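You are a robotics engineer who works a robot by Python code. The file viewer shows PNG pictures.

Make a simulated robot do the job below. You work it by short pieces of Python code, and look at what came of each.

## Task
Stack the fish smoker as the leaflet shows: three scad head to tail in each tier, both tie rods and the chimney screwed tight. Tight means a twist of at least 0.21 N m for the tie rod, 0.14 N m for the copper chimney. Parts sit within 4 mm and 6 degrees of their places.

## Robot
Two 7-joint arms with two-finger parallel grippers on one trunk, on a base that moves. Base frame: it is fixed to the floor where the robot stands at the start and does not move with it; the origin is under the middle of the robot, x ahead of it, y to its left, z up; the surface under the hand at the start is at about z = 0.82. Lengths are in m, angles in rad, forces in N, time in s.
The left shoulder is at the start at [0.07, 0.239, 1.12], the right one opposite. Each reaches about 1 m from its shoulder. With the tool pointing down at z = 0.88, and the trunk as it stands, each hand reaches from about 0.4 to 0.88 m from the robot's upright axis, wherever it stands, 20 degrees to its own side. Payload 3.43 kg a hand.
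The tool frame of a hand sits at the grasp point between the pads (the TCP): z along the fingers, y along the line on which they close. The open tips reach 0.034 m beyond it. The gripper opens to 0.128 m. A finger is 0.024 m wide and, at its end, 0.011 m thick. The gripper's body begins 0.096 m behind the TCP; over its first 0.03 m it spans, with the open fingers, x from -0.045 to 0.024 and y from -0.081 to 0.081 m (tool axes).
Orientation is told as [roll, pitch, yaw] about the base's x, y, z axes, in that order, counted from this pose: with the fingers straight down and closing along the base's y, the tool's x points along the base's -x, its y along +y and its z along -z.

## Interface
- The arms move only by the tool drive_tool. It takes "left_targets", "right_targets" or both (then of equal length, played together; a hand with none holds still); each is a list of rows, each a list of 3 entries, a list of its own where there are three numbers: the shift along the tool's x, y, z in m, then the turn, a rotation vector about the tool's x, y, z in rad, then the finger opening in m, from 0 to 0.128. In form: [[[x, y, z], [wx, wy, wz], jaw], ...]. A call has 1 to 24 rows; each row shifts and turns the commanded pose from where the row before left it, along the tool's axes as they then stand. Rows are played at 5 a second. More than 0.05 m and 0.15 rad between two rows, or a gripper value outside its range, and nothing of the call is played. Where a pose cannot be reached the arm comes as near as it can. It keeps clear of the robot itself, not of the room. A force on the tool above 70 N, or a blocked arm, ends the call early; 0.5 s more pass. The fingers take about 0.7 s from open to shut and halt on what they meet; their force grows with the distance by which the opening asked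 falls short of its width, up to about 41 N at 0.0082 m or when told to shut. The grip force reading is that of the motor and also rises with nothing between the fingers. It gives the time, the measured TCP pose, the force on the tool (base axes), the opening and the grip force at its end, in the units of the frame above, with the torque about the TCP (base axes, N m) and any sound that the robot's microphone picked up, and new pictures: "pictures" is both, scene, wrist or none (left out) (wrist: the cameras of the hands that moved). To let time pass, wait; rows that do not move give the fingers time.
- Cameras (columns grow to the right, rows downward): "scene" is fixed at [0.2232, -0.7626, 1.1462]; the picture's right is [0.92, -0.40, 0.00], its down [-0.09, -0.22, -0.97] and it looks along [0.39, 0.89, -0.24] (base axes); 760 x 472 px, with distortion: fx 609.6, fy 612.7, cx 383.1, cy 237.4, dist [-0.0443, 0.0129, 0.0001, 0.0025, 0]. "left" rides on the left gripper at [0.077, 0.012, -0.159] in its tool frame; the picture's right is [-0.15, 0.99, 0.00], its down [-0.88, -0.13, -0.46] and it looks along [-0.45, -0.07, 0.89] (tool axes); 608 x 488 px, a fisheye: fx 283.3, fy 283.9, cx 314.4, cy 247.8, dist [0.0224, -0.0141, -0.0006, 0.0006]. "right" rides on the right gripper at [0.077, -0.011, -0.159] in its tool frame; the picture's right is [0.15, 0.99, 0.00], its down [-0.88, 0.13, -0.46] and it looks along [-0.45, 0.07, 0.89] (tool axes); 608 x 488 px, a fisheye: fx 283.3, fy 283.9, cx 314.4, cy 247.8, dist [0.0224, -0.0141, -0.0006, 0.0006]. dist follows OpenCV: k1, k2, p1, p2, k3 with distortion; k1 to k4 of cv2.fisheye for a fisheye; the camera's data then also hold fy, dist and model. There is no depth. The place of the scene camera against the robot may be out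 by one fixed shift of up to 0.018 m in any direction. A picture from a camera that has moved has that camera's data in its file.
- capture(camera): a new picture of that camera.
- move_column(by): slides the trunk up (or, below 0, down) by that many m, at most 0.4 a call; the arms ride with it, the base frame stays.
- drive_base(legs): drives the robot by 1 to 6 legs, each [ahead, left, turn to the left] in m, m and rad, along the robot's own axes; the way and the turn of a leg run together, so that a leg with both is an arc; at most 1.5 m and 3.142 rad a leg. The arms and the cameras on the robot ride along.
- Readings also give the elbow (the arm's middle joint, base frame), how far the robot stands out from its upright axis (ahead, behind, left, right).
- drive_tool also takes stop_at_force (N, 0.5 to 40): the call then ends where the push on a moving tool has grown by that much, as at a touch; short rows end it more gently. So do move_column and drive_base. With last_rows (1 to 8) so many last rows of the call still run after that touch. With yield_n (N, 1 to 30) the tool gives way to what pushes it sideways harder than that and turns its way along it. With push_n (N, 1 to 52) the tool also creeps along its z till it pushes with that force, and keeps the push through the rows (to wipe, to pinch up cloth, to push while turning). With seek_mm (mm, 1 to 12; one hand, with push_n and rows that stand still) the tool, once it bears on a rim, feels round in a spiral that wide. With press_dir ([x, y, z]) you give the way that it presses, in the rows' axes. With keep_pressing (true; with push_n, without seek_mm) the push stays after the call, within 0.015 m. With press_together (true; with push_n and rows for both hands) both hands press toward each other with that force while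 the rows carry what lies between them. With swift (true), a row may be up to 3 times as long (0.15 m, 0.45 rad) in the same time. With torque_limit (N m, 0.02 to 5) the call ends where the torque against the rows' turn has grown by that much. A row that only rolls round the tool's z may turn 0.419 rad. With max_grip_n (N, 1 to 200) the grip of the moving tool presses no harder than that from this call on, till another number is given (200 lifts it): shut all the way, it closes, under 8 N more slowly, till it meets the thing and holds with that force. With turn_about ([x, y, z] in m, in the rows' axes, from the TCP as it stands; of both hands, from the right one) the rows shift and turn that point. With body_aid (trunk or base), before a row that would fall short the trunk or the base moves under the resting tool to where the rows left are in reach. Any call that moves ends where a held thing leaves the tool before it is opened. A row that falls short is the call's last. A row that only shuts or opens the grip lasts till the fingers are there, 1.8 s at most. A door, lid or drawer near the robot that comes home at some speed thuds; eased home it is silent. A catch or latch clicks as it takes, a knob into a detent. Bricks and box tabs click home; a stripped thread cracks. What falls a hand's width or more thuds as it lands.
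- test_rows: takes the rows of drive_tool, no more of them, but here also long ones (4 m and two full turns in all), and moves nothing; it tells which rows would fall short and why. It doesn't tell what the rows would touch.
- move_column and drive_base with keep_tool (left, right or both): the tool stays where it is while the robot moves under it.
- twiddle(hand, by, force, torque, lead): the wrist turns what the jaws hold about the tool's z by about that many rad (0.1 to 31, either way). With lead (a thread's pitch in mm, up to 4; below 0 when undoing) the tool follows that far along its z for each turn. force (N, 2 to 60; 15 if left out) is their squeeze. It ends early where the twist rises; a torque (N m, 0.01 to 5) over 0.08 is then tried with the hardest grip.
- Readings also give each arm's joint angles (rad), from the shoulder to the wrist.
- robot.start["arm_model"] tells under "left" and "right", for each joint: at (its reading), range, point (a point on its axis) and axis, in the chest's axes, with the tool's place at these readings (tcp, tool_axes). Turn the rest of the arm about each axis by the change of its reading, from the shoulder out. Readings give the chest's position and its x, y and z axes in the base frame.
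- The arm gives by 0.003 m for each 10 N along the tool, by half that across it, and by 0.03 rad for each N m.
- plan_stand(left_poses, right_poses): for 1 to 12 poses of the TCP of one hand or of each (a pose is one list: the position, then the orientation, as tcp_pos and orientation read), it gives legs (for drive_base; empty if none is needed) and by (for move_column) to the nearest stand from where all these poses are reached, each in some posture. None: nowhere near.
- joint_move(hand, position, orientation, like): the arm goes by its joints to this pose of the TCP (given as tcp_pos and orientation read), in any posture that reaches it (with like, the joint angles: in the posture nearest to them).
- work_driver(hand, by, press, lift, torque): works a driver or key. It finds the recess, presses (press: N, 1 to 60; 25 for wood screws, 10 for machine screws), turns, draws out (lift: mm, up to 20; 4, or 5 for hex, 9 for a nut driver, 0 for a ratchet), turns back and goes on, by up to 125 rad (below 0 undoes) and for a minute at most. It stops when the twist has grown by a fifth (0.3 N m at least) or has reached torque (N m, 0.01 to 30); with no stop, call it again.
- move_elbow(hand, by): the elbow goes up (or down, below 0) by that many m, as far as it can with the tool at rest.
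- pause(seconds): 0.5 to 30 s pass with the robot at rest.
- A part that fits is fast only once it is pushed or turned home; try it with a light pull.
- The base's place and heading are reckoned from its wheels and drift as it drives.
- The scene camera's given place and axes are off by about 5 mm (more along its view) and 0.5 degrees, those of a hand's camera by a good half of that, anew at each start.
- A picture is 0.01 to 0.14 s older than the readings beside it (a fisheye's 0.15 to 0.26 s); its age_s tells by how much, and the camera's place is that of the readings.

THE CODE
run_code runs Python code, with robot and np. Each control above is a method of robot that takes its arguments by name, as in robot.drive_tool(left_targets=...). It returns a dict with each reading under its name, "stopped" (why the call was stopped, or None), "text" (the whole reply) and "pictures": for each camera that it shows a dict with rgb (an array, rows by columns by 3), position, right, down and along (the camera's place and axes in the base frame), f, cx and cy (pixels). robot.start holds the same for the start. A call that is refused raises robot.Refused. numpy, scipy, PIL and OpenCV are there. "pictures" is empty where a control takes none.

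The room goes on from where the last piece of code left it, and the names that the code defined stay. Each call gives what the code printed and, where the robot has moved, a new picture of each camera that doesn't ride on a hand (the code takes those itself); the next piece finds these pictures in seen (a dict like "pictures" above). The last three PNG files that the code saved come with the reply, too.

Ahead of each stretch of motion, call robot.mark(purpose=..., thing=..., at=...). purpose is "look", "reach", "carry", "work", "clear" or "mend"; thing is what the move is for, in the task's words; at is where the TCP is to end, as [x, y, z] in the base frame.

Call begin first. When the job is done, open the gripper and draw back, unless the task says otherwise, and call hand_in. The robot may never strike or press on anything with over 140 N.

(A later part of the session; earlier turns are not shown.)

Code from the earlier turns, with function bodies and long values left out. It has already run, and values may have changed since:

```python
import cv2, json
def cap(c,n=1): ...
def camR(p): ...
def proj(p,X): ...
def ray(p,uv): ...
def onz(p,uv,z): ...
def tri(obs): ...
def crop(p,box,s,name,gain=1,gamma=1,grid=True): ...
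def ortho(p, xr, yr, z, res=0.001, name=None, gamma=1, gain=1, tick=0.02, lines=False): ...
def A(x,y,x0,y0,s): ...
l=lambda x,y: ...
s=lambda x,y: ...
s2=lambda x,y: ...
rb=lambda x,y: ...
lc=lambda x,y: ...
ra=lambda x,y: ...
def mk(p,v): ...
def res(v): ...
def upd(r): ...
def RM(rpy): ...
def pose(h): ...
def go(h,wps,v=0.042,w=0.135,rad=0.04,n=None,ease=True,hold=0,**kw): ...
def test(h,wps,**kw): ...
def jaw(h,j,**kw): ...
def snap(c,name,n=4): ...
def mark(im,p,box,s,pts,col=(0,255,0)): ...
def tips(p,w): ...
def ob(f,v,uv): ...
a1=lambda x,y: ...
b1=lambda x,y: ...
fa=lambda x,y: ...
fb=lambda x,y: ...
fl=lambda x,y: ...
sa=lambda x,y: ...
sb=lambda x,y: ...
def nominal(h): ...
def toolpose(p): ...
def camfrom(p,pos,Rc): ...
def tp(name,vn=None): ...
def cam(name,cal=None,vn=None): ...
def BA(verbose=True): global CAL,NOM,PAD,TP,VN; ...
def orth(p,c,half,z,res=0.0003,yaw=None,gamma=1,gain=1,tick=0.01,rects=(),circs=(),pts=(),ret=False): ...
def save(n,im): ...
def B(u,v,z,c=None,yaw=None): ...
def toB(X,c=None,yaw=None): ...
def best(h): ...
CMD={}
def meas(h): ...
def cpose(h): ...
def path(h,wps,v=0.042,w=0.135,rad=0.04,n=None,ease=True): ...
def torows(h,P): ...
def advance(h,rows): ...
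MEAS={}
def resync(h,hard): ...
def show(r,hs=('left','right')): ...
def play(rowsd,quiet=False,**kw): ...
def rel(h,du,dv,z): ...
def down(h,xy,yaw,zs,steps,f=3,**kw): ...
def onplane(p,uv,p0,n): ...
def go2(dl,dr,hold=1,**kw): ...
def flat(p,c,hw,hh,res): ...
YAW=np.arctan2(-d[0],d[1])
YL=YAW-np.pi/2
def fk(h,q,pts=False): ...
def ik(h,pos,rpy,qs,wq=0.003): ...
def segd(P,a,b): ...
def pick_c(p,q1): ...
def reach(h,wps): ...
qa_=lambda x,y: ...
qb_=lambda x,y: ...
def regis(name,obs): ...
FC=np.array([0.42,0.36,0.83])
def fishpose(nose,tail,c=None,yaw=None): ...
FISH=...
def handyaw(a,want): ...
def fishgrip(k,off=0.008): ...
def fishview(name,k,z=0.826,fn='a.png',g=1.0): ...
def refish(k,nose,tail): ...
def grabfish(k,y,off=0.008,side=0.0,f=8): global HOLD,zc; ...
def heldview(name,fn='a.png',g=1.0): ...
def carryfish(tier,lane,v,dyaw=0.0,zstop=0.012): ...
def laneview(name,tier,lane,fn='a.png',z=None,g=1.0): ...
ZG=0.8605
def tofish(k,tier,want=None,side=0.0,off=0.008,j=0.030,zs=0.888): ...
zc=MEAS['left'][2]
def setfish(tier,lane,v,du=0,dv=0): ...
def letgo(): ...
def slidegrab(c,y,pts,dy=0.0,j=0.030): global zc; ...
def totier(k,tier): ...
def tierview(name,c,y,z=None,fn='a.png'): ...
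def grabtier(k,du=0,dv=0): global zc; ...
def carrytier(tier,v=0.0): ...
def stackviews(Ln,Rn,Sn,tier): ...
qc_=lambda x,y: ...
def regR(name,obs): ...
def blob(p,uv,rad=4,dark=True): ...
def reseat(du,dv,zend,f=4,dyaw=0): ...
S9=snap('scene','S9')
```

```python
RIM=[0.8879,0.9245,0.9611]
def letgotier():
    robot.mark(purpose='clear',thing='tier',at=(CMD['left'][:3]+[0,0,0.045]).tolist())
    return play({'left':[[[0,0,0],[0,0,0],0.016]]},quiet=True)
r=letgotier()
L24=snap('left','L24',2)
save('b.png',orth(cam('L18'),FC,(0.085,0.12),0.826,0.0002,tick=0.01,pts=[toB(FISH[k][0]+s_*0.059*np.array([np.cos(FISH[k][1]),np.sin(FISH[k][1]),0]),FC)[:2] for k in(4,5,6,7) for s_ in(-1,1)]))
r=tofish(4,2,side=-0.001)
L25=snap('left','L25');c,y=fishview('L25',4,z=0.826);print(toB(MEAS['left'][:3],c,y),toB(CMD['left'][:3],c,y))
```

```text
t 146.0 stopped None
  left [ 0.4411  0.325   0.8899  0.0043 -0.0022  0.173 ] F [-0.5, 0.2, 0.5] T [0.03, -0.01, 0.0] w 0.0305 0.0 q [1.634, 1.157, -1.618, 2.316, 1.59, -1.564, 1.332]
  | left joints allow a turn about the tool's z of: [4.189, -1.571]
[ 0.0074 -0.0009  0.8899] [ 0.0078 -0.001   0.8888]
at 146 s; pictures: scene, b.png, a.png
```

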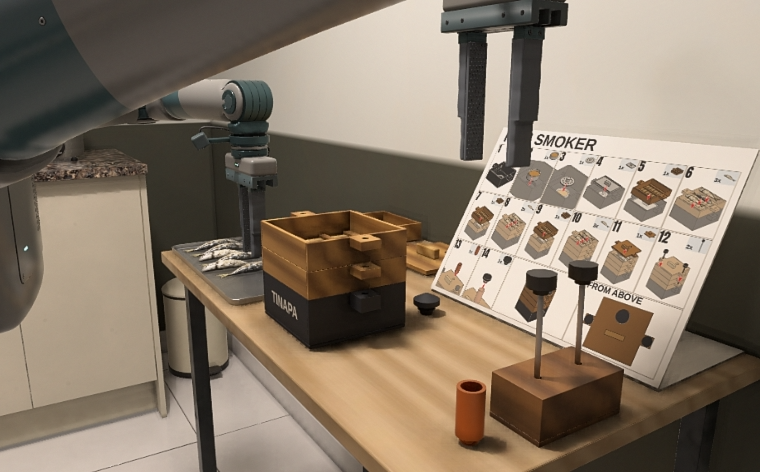

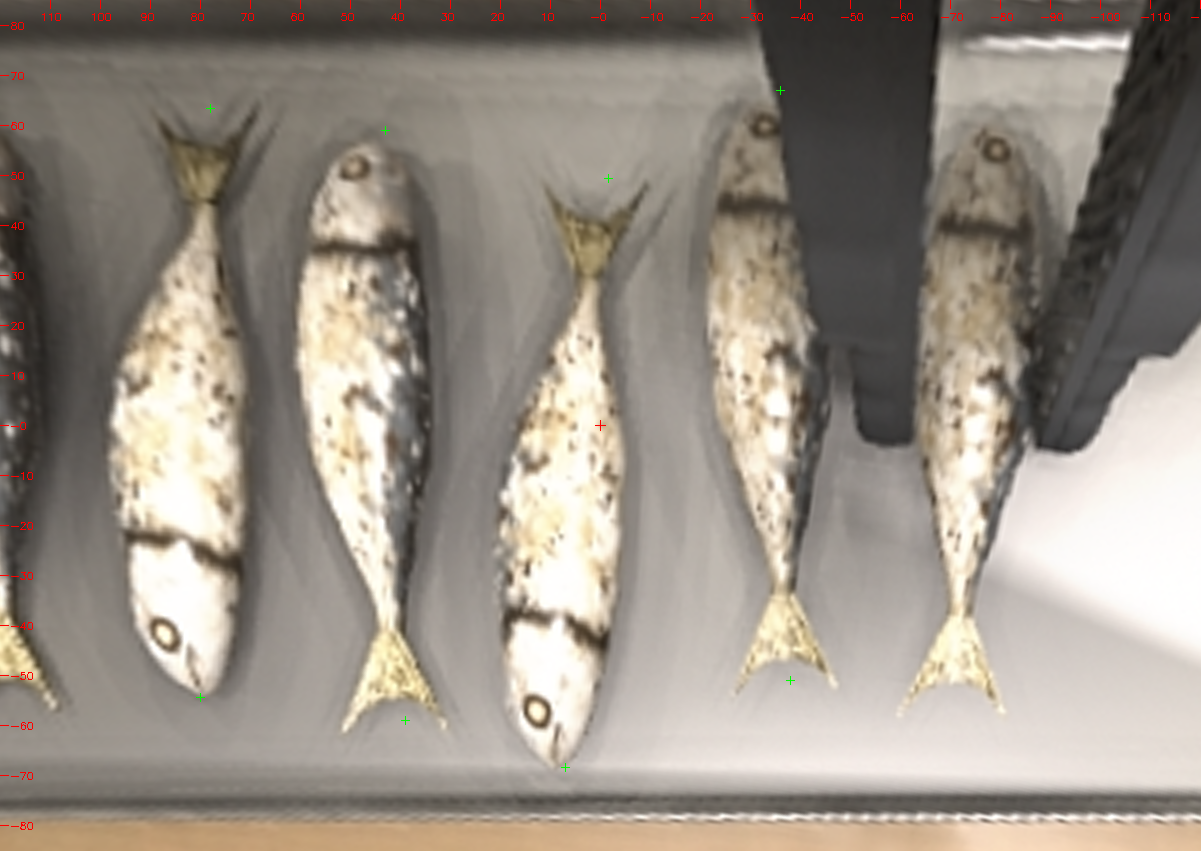

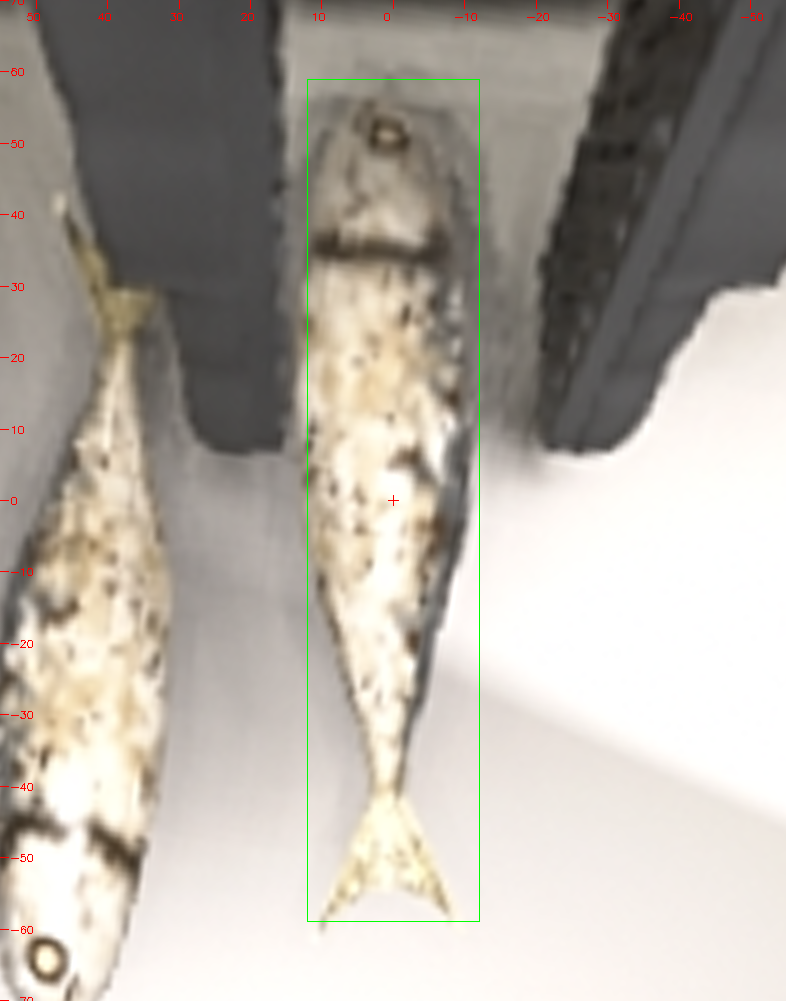

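```python
refish(4,(57.5,2),(-59.5,0.7))
r=grabfish(4,handyaw(FISH[4][1],YAW))
L26=snap('left','L26');heldview('L26')
```

```text
4 (array([0.4324, 0.3258, 0.    ]), np.float64(0.1827583406599489), np.float64(0.11700722199932788))
t 147.7 stopped None
  left [ 0.4411  0.3269  0.8608  0.0044 -0.0009  0.184 ] F [-0.1, 0.2, -0.2] T [0.03, 0.01, -0.02] w 0.0305 0.1 q [1.574, 1.161, -1.642, 2.313, 1.52, -1.522, 1.335]
  | left joints allow a turn about the tool's z of: [4.189, -1.571]
t 148.9 stopped None
  left [0.4406 0.3281 0.8609 0.0046 0.0017 0.1851] F [-0.22, 0.02, 0.11] T [-0.02, 0.01, 0.01] w 0.0236 5.4 q [1.573, 1.164, -1.641, 2.311, 1.524, -1.522, 1.332]
  | left joints allow a turn about the tool's z of: [4.189, -1.571]
at 149 s; pictures: scene, a.png
```

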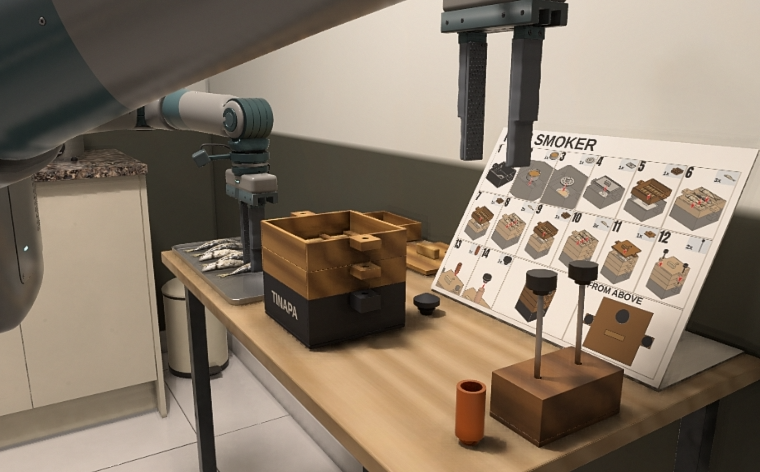

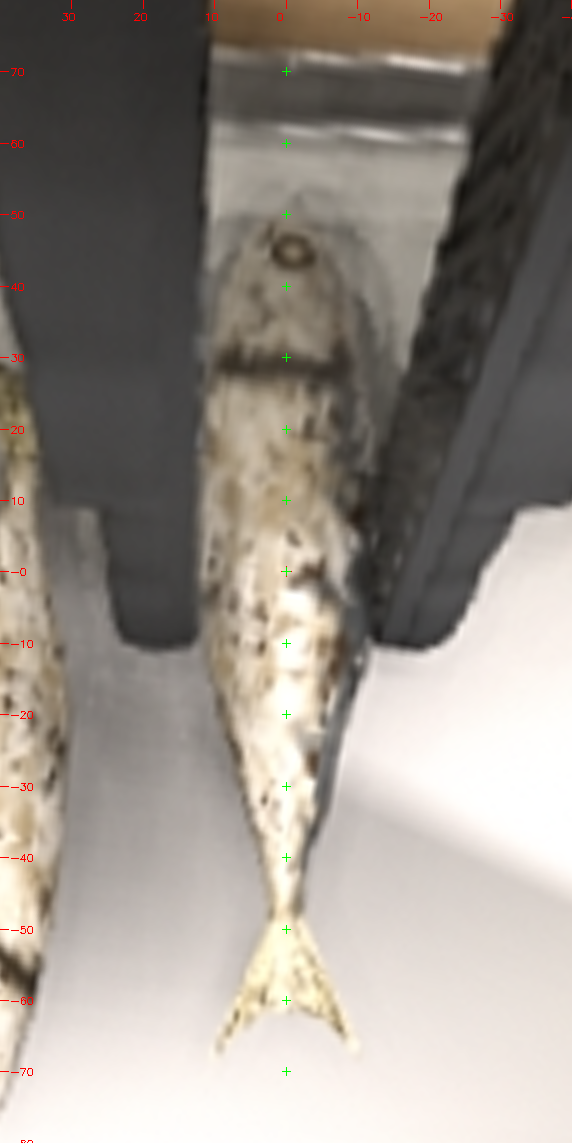

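```python
r=carryfish(2,0,-0.0094)
r=setfish(2,0,-0.0094,du=-0.0003)
L27=snap('left','L27');laneview('L27',2,0,g=0.8)
```

```text
t 153.4 stopped None
  left [ 0.4968  0.0386  0.9764  0.0003 -0.0027 -1.4187] F [0.4, -0.2, -0.1] T [0.0, -0.02, 0.05] w 0.0236 6.3 q [1.691, 0.396, -1.454, 1.997, 1.737, -1.67, 0.197]
  | left joints allow a turn about the tool's z of: [3.142, -3.491]
t 154.6 stopped None
  left [ 0.4968  0.0379  0.9672 -0.0001 -0.0017 -1.4191] F [-0.1, -0.4, 1.5] T [0.0, 0.0, 0.01] w 0.0236 5.9 q [1.677, 0.396, -1.463, 2.0, 1.719, -1.662, 0.197]
  | left joints allow a turn about the tool's z of: [3.142, -2.793]
at [-0.0006 -0.0093  0.9672]
at 155 s; pictures: scene, a.png
```

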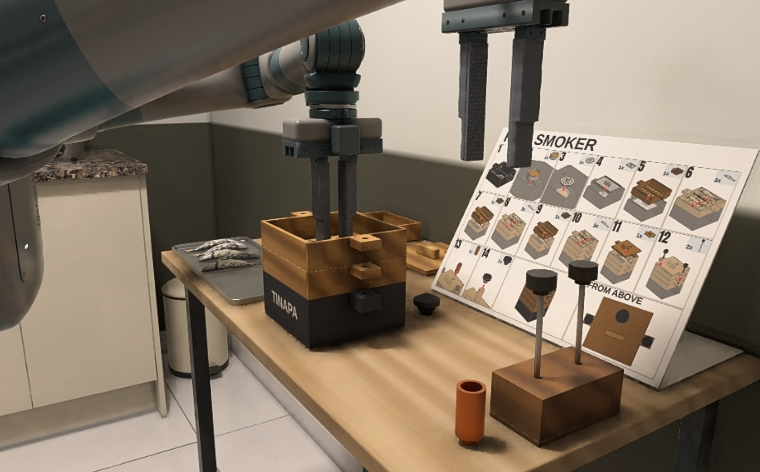

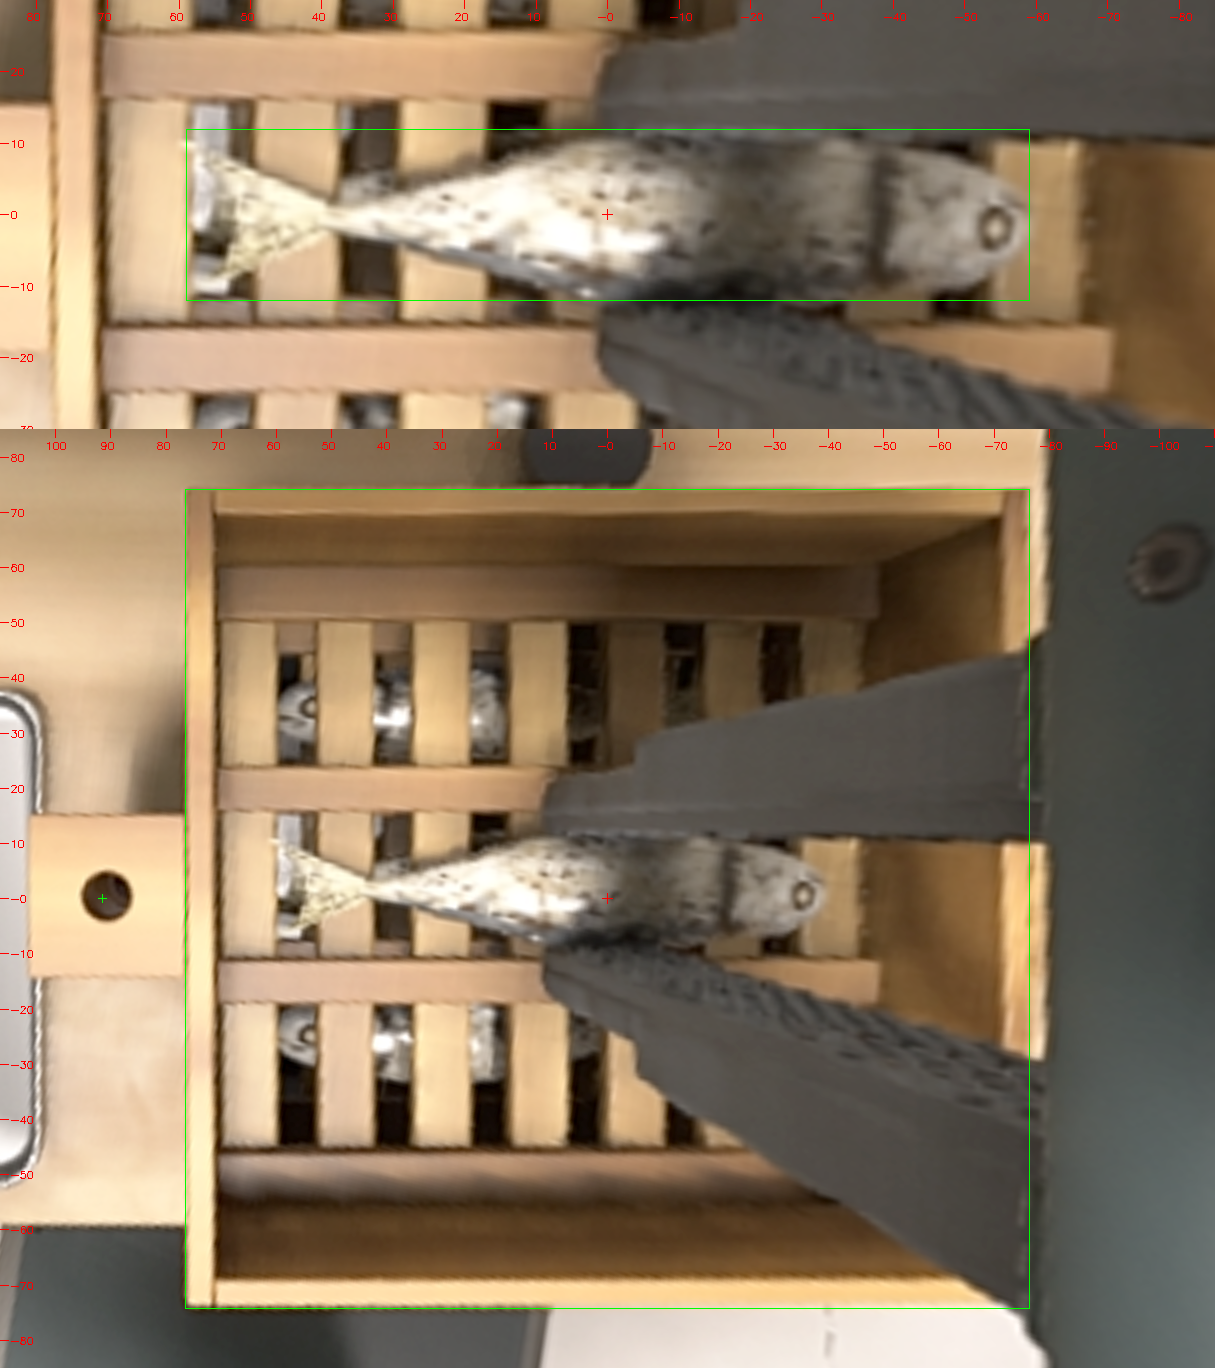

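```python
r=letgo()
L28=snap('left','L28',2);laneview('L28',2,0,'b.png',z=RIM[2]-0.0295,g=0.8)
FISH[5]=fishpose((-68.5,7.5),(48.5,-0.5));FISH[6]=fishpose((57,43.5),(-60.5,40));FISH[7]=fishpose((-54,80),(63,78))
r=tofish(5,2,side=-0.0005)
L29=snap('left','L29');c,y=fishview('L29',5,z=0.826);print(toB(MEAS['left'][:3],c,y),toB(CMD['left'][:3],c,y))
```

```text
t 159.2 stopped None
  left [0.4016 0.3613 0.8881 0.0001 0.002  0.0855] F [-0.2, -0.1, -0.1] T [0.0, -0.03, 0.03] w 0.0297 0.0 q [1.634, 1.306, -1.606, 2.398, 1.6, -1.576, 1.178]
  | left joints allow a turn about the tool's z of: [4.189, -1.745]
[-0.008   0.0001  0.8881] [-0.008  -0.0003  0.888 ]
at 159 s; pictures: scene, b.png, a.png
```

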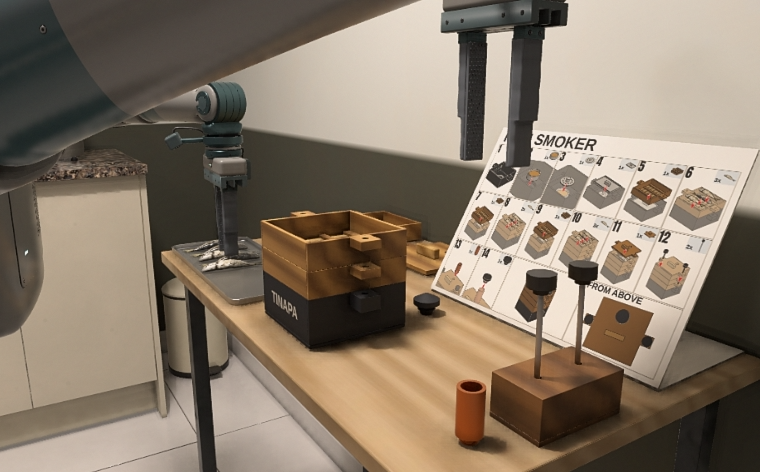

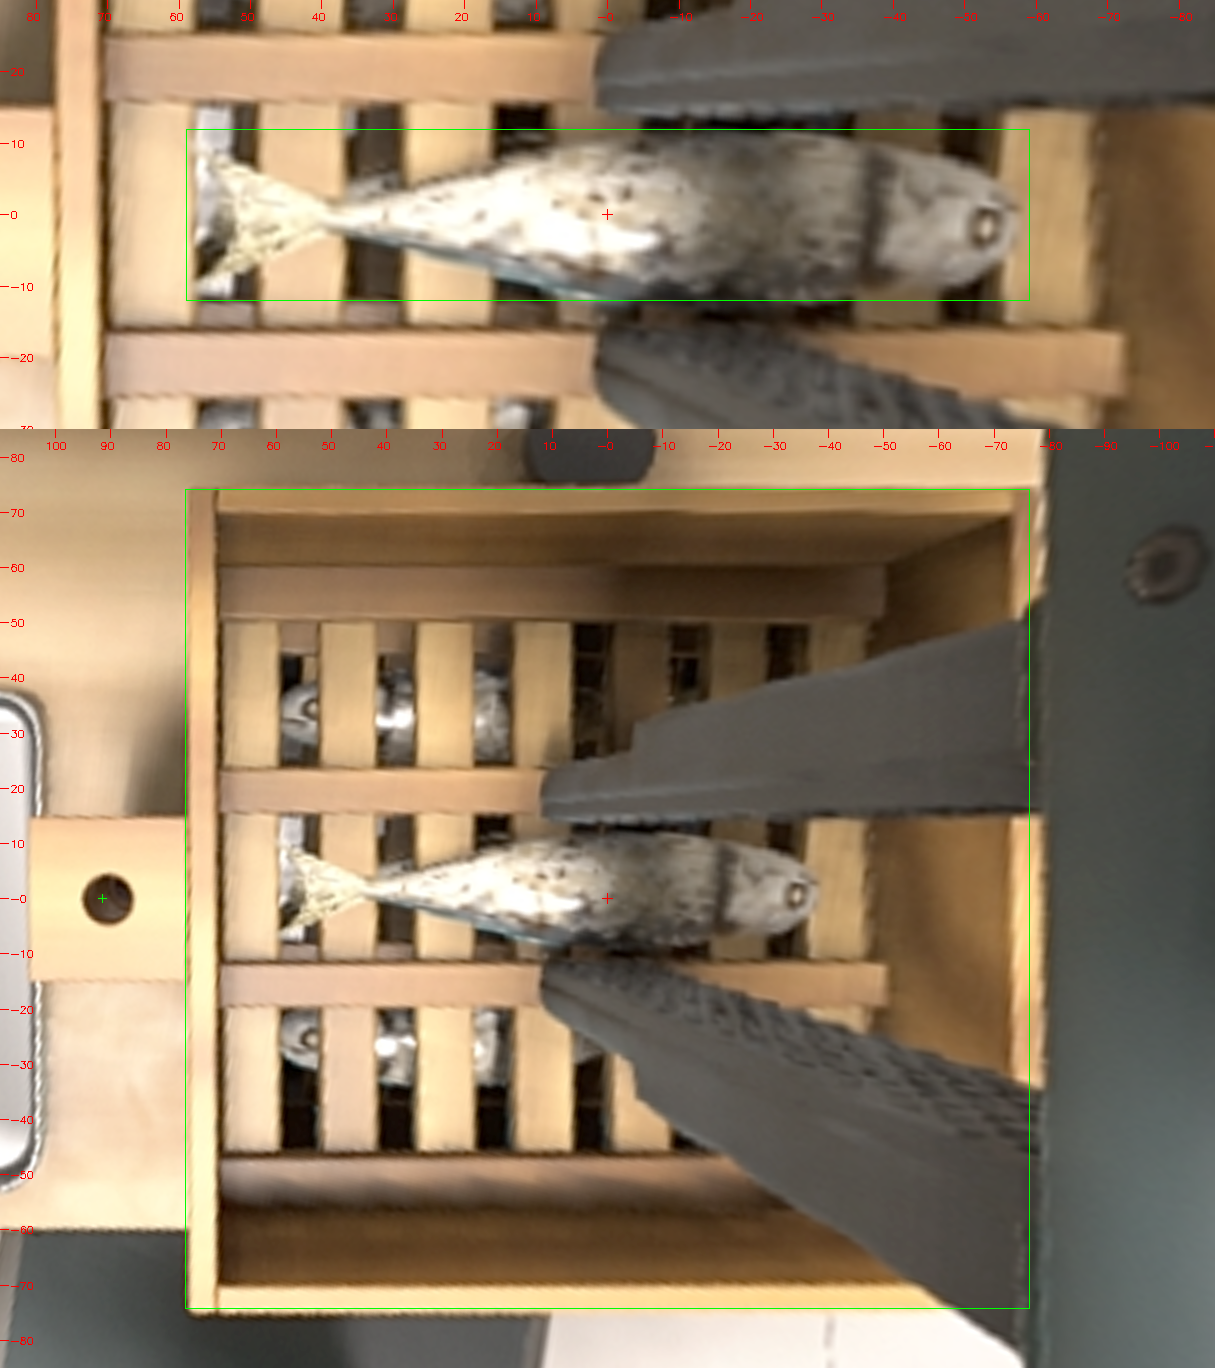

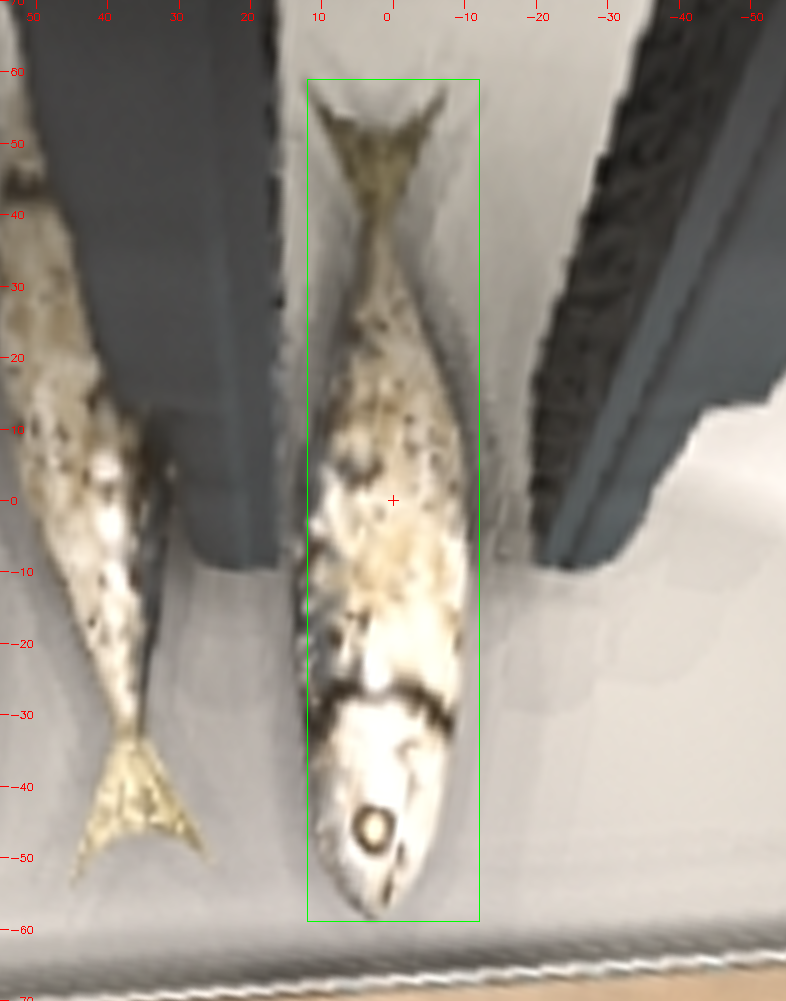

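```python
refish(5,(-58.5,2.2),(58.5,2.2))
r=grabfish(5,handyaw(FISH[5][1],YAW),side=-0.0005)
L30=snap('left','L30');heldview('L30')
test('left',[([0.40,0.36,0.905],None,0),(B(0.041,0.008,1.03),YL,0),([0.42,0.39,1.0],YAW-np.pi,0.03),([0.42,0.40,0.86],YAW-np.pi,0.03),([0.42,0.40,1.0],YAW-np.pi,0.03),(B(-0.041,0.008,1.03),YL,0)])
```

```text
5 (array([0.4094, 0.3641, 0.    ]), np.float64(-3.05545444507881), np.float64(0.11700000000000005))
t 160.9 stopped None
  left [ 0.4012  0.3639  0.8618 -0.0008  0.0029  0.0858] F [0.4, 0.6, -0.4] T [-0.02, 0.02, -0.01] w 0.0297 0.0 q [1.574, 1.311, -1.632, 2.395, 1.529, -1.531, 1.171]
  | left joints allow a turn about the tool's z of: [4.189, -1.745]
t 162.2 stopped None
  left [0.4007 0.3628 0.8606 0.0027 0.0017 0.086 ] F [-0.26, 0.03, 0.22] T [-0.01, -0.04, -0.02] w 0.0235 7.5 q [1.574, 1.307, -1.632, 2.396, 1.525, -1.534, 1.176]
  | left joints allow a turn about the tool's z of: [4.189, -1.745]
every row is in reach
at 162 s; pictures: scene, a.png
```

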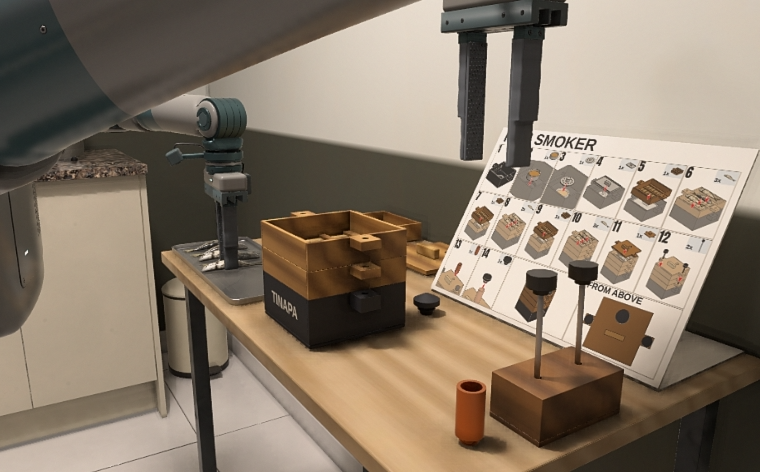

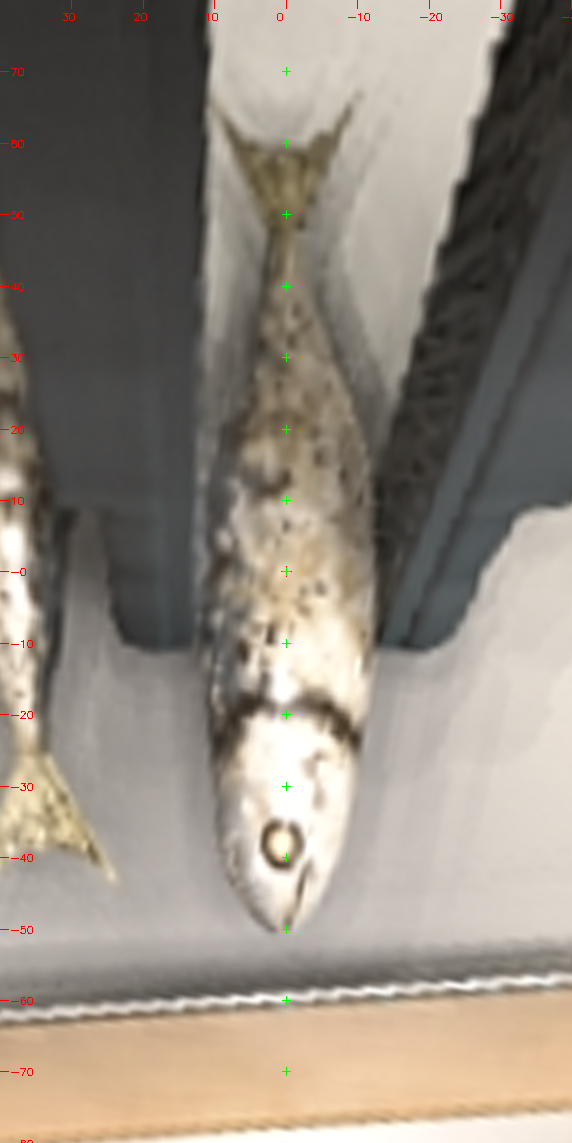

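```python
r=carryfish(2,1,0.0076)
r=setfish(2,1,0.0076,du=-0.0002)
L31=snap('left','L31');laneview('L31',2,1,g=0.8)
```

```text
t 166.6 stopped None
  left [ 0.5352  0.0619  0.9765  0.0016  0.0036 -1.4171] F [0.2, 0.4, 0.2] T [-0.01, 0.02, 0.02] w 0.0234 6.6 q [1.688, 0.435, -1.45, 1.901, 1.724, -1.698, 0.065]
  | left joints allow a turn about the tool's z of: [2.967, -2.967]
t 168.0 stopped None
  left [ 0.535   0.0609  0.9664  0.0014  0.003  -1.4173] F [0.2, 1.4, 1.7] T [0.0, 0.02, -0.01] w 0.0234 6.7 q [1.676, 0.435, -1.457, 1.908, 1.709, -1.689, 0.068]
  | left joints allow a turn about the tool's z of: [2.967, -2.967]
at [0.0406 0.0076 0.9664]
at 168 s; pictures: scene, a.png
```

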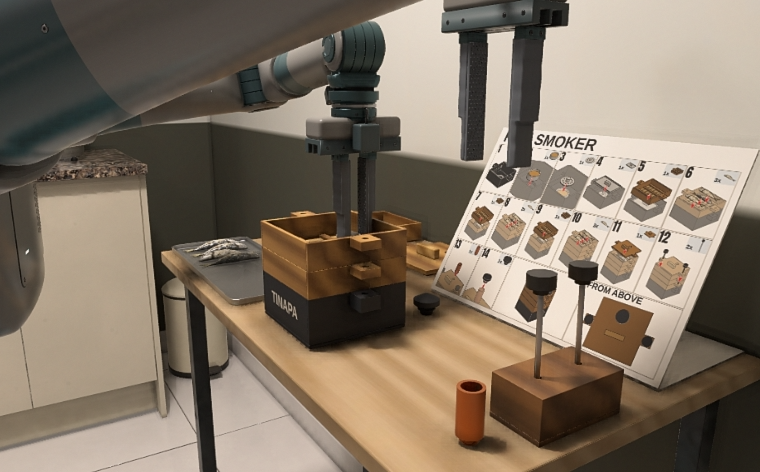

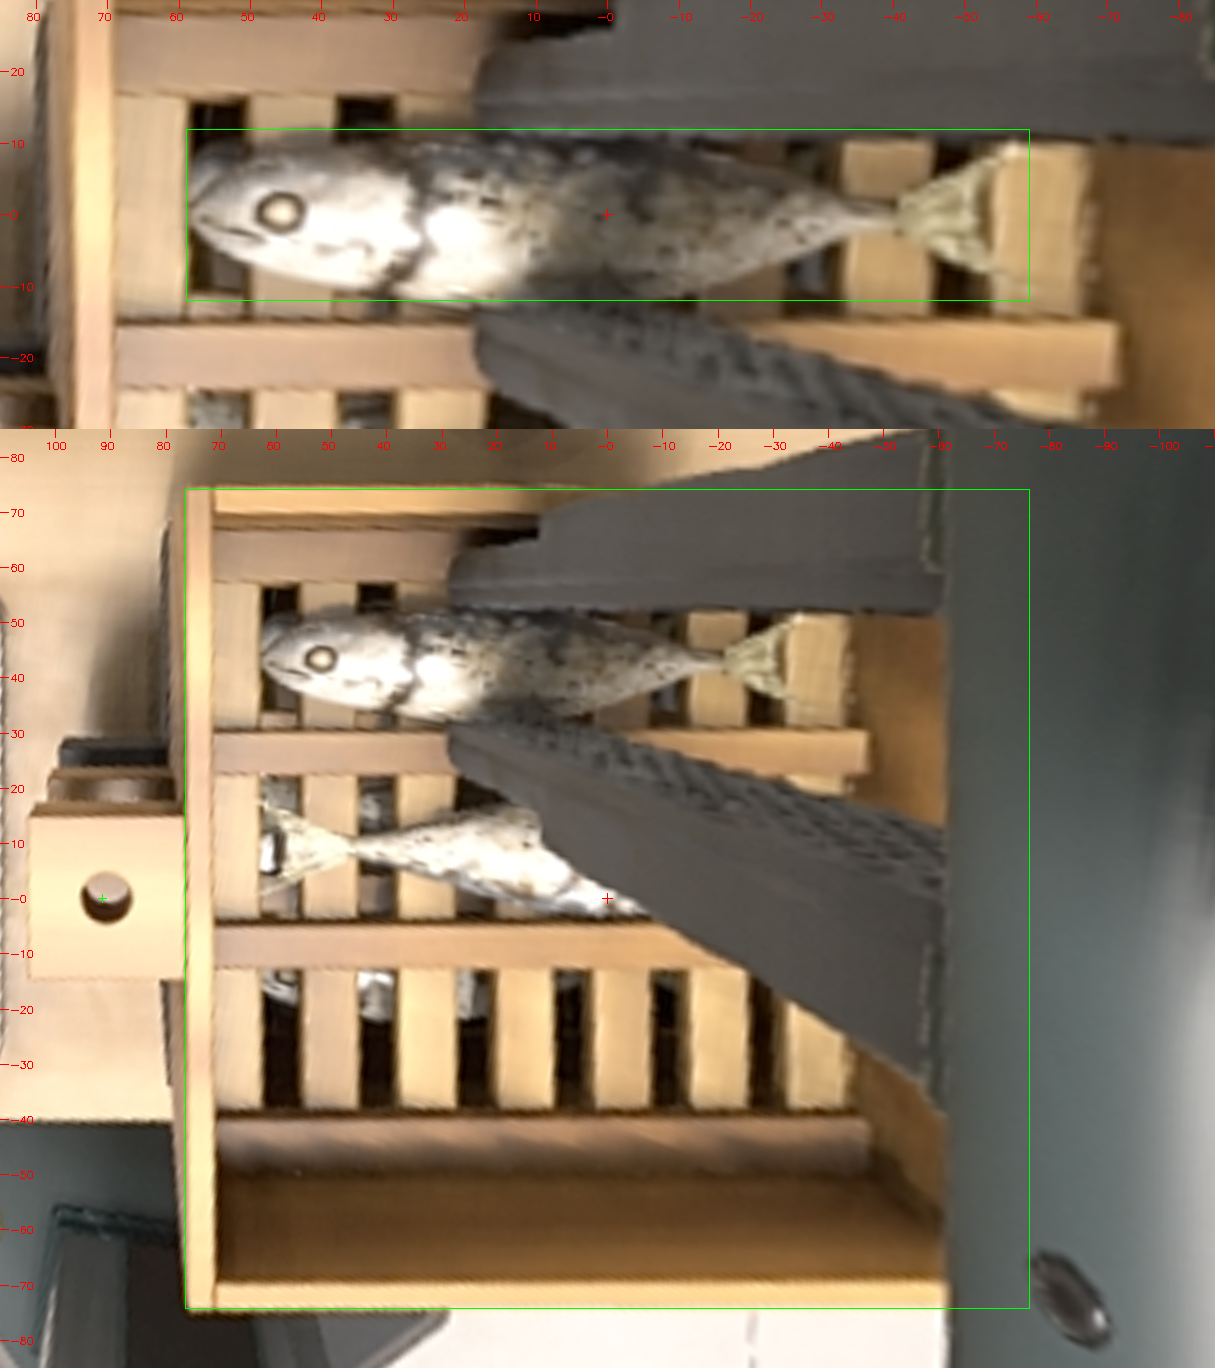

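```python
r=letgo()
L32=snap('left','L32',2);laneview('L32',2,1,'b.png',z=RIM[2]-0.0295,g=0.8)
r=tofish(6,2,want=YAW-np.pi,side=-0.001)
L33=snap('left','L33');c,y=fishview('L33',6,z=0.826);print(toB(MEAS['left'][:3],c,y),toB(CMD['left'][:3],c,y))
```

```text
t 172.7 stopped None
  left [ 0.4212  0.4022  0.8871  0.0012 -0.0004 -2.9571] F [0.1, 0.3, 0.5] T [0.03, 0.03, 0.0] w 0.0305 0.0 q [1.41, 1.356, -1.36, 2.295, 1.578, -1.632, -2.023]
  | left joints allow a turn about the tool's z of: [0.873, -4.887]
[ 0.0094 -0.0005  0.8871] [ 0.0085 -0.0008  0.8876]
at 173 s; pictures: scene, b.png, a.png
```

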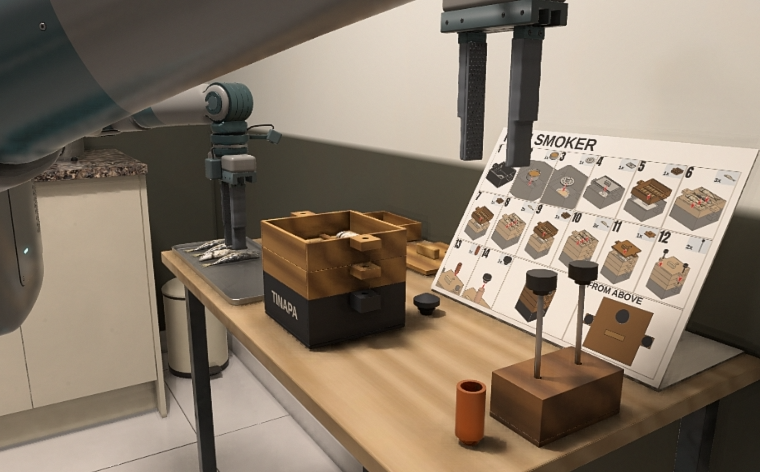

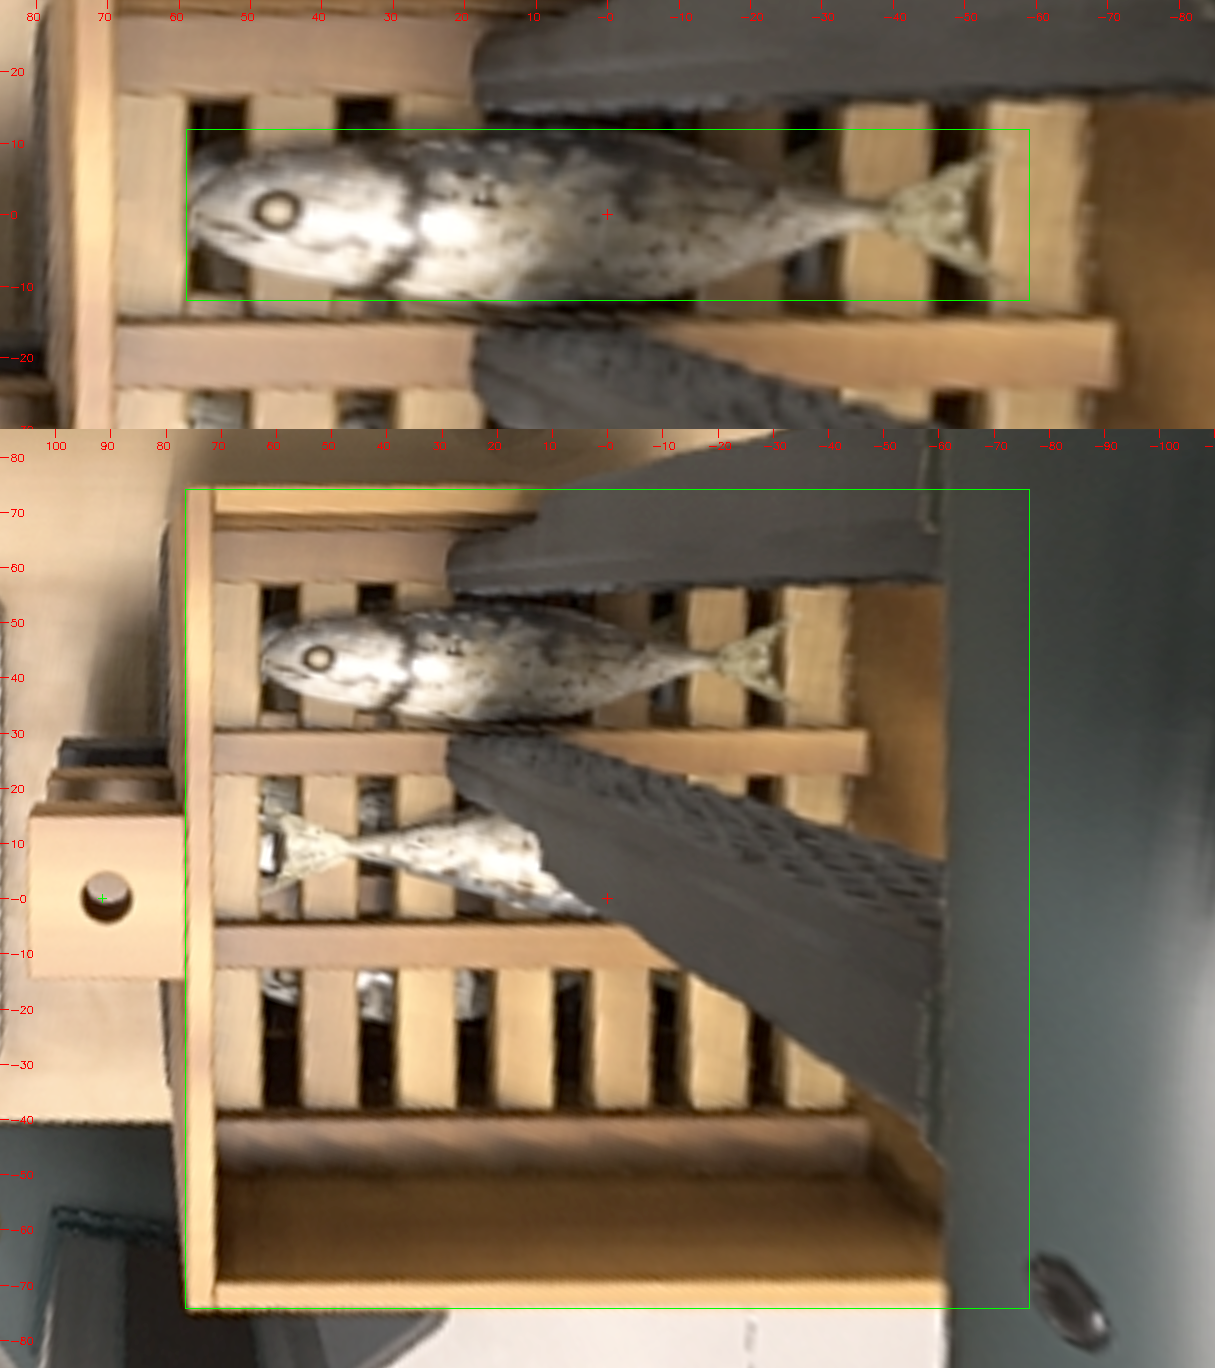

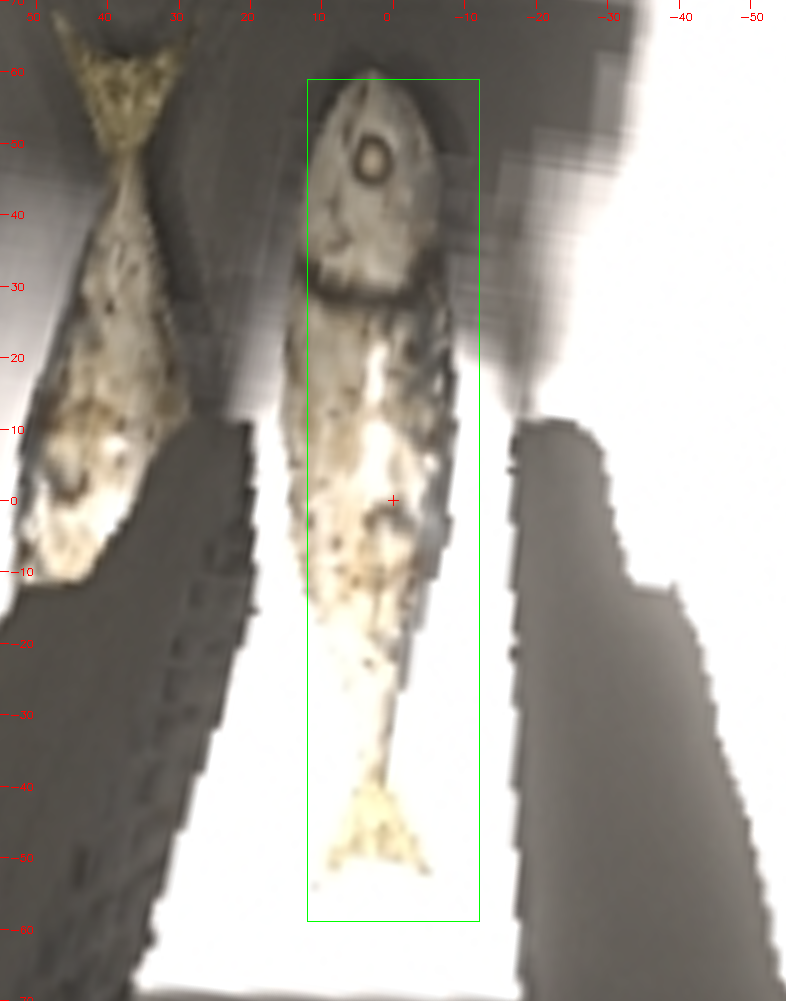

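```python
r=slidegrab(c,y,[(0.02,0.001,0.883),(0.033,0.0022,0.877),(0.038,0.0024,0.871),(0.038,0.0022,0.866),(0.035,0.0016,0.8615),(0.027,0.0008,ZG),(0.018,0.0003,ZG),(0.0095,0.0001,ZG)],dy=-np.pi)
L34=snap('left','L34');heldview('L34')
```

```text
t 176.4 stopped None
  left [ 0.422   0.4022  0.8601  0.0014 -0.0014 -2.9562] F [-0.9, -0.4, 0.3] T [-0.03, 0.02, 0.01] w 0.0305 0.1 q [1.421, 1.36, -1.45, 2.293, 1.529, -1.571, -2.026]
  | left joints allow a turn about the tool's z of: [0.873, -4.887]
[ 0.0102 -0.0007  0.8601]
t 177.4 stopped None
  left [ 0.4218  0.4023  0.8603  0.0022 -0.0044 -2.9564] F [0.02, 0.13, 0.1] T [0.02, -0.02, -0.03] w 0.0234 9.4 q [1.421, 1.36, -1.449, 2.292, 1.532, -1.573, -2.028]
  | left joints allow a turn about the tool's z of: [0.873, -4.887]
at 177 s; pictures: scene, a.png
```

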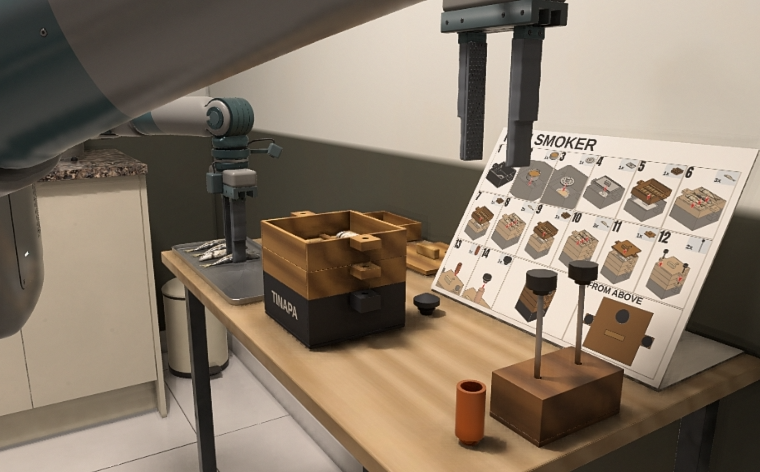

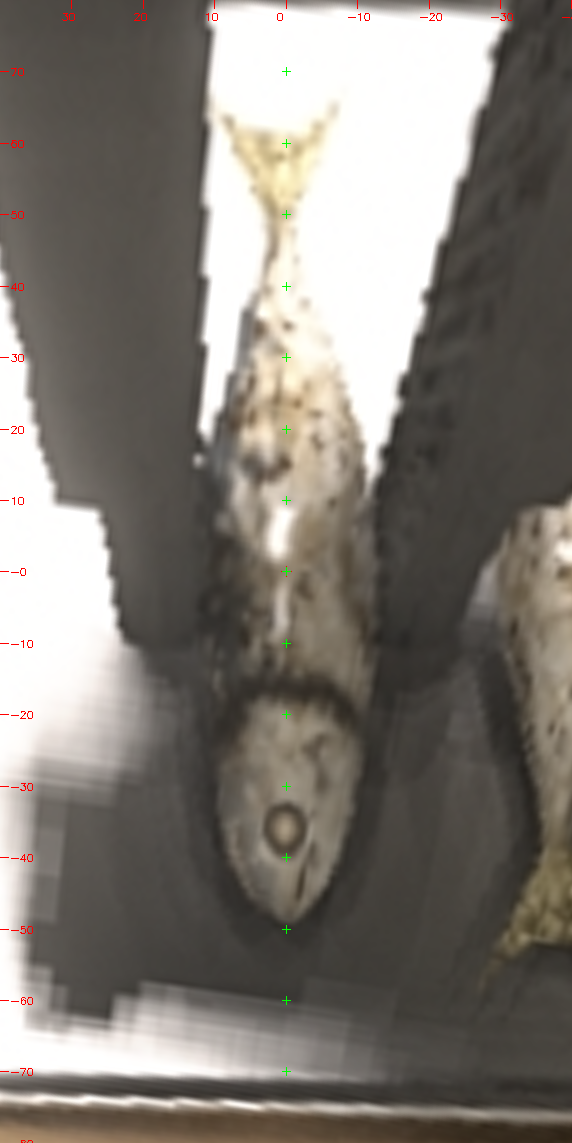

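```python
r=carryfish(2,-1,0.0095,dyaw=-0.008)
r=setfish(2,-1,0.0095,du=0.0)
L35=snap('left','L35');laneview('L35',2,-1,g=0.8)
```

```text
t 181.7 stopped None
  left [ 0.4541  0.0516  0.9777  0.001   0.0044 -1.429 ] F [-0.1, -0.5, 0.1] T [0.01, -0.02, 0.01] w 0.0234 8.9 q [1.787, 0.431, -1.531, 2.136, 1.803, -1.578, 0.281]
  | left joints allow a turn about the tool's z of: [3.316, -2.793]
t 183.2 stopped None
  left [ 0.4528  0.0495  0.9663  0.0017  0.0039 -1.4293] F [0.7, -0.2, -0.5] T [-0.04, 0.01, -0.04] w 0.0234 9.6 q [1.772, 0.428, -1.541, 2.143, 1.78, -1.569, 0.288]
  | left joints allow a turn about the tool's z of: [3.316, -2.793]
at [-0.0423  0.0089  0.9663]
at 183 s; pictures: scene, a.png
```

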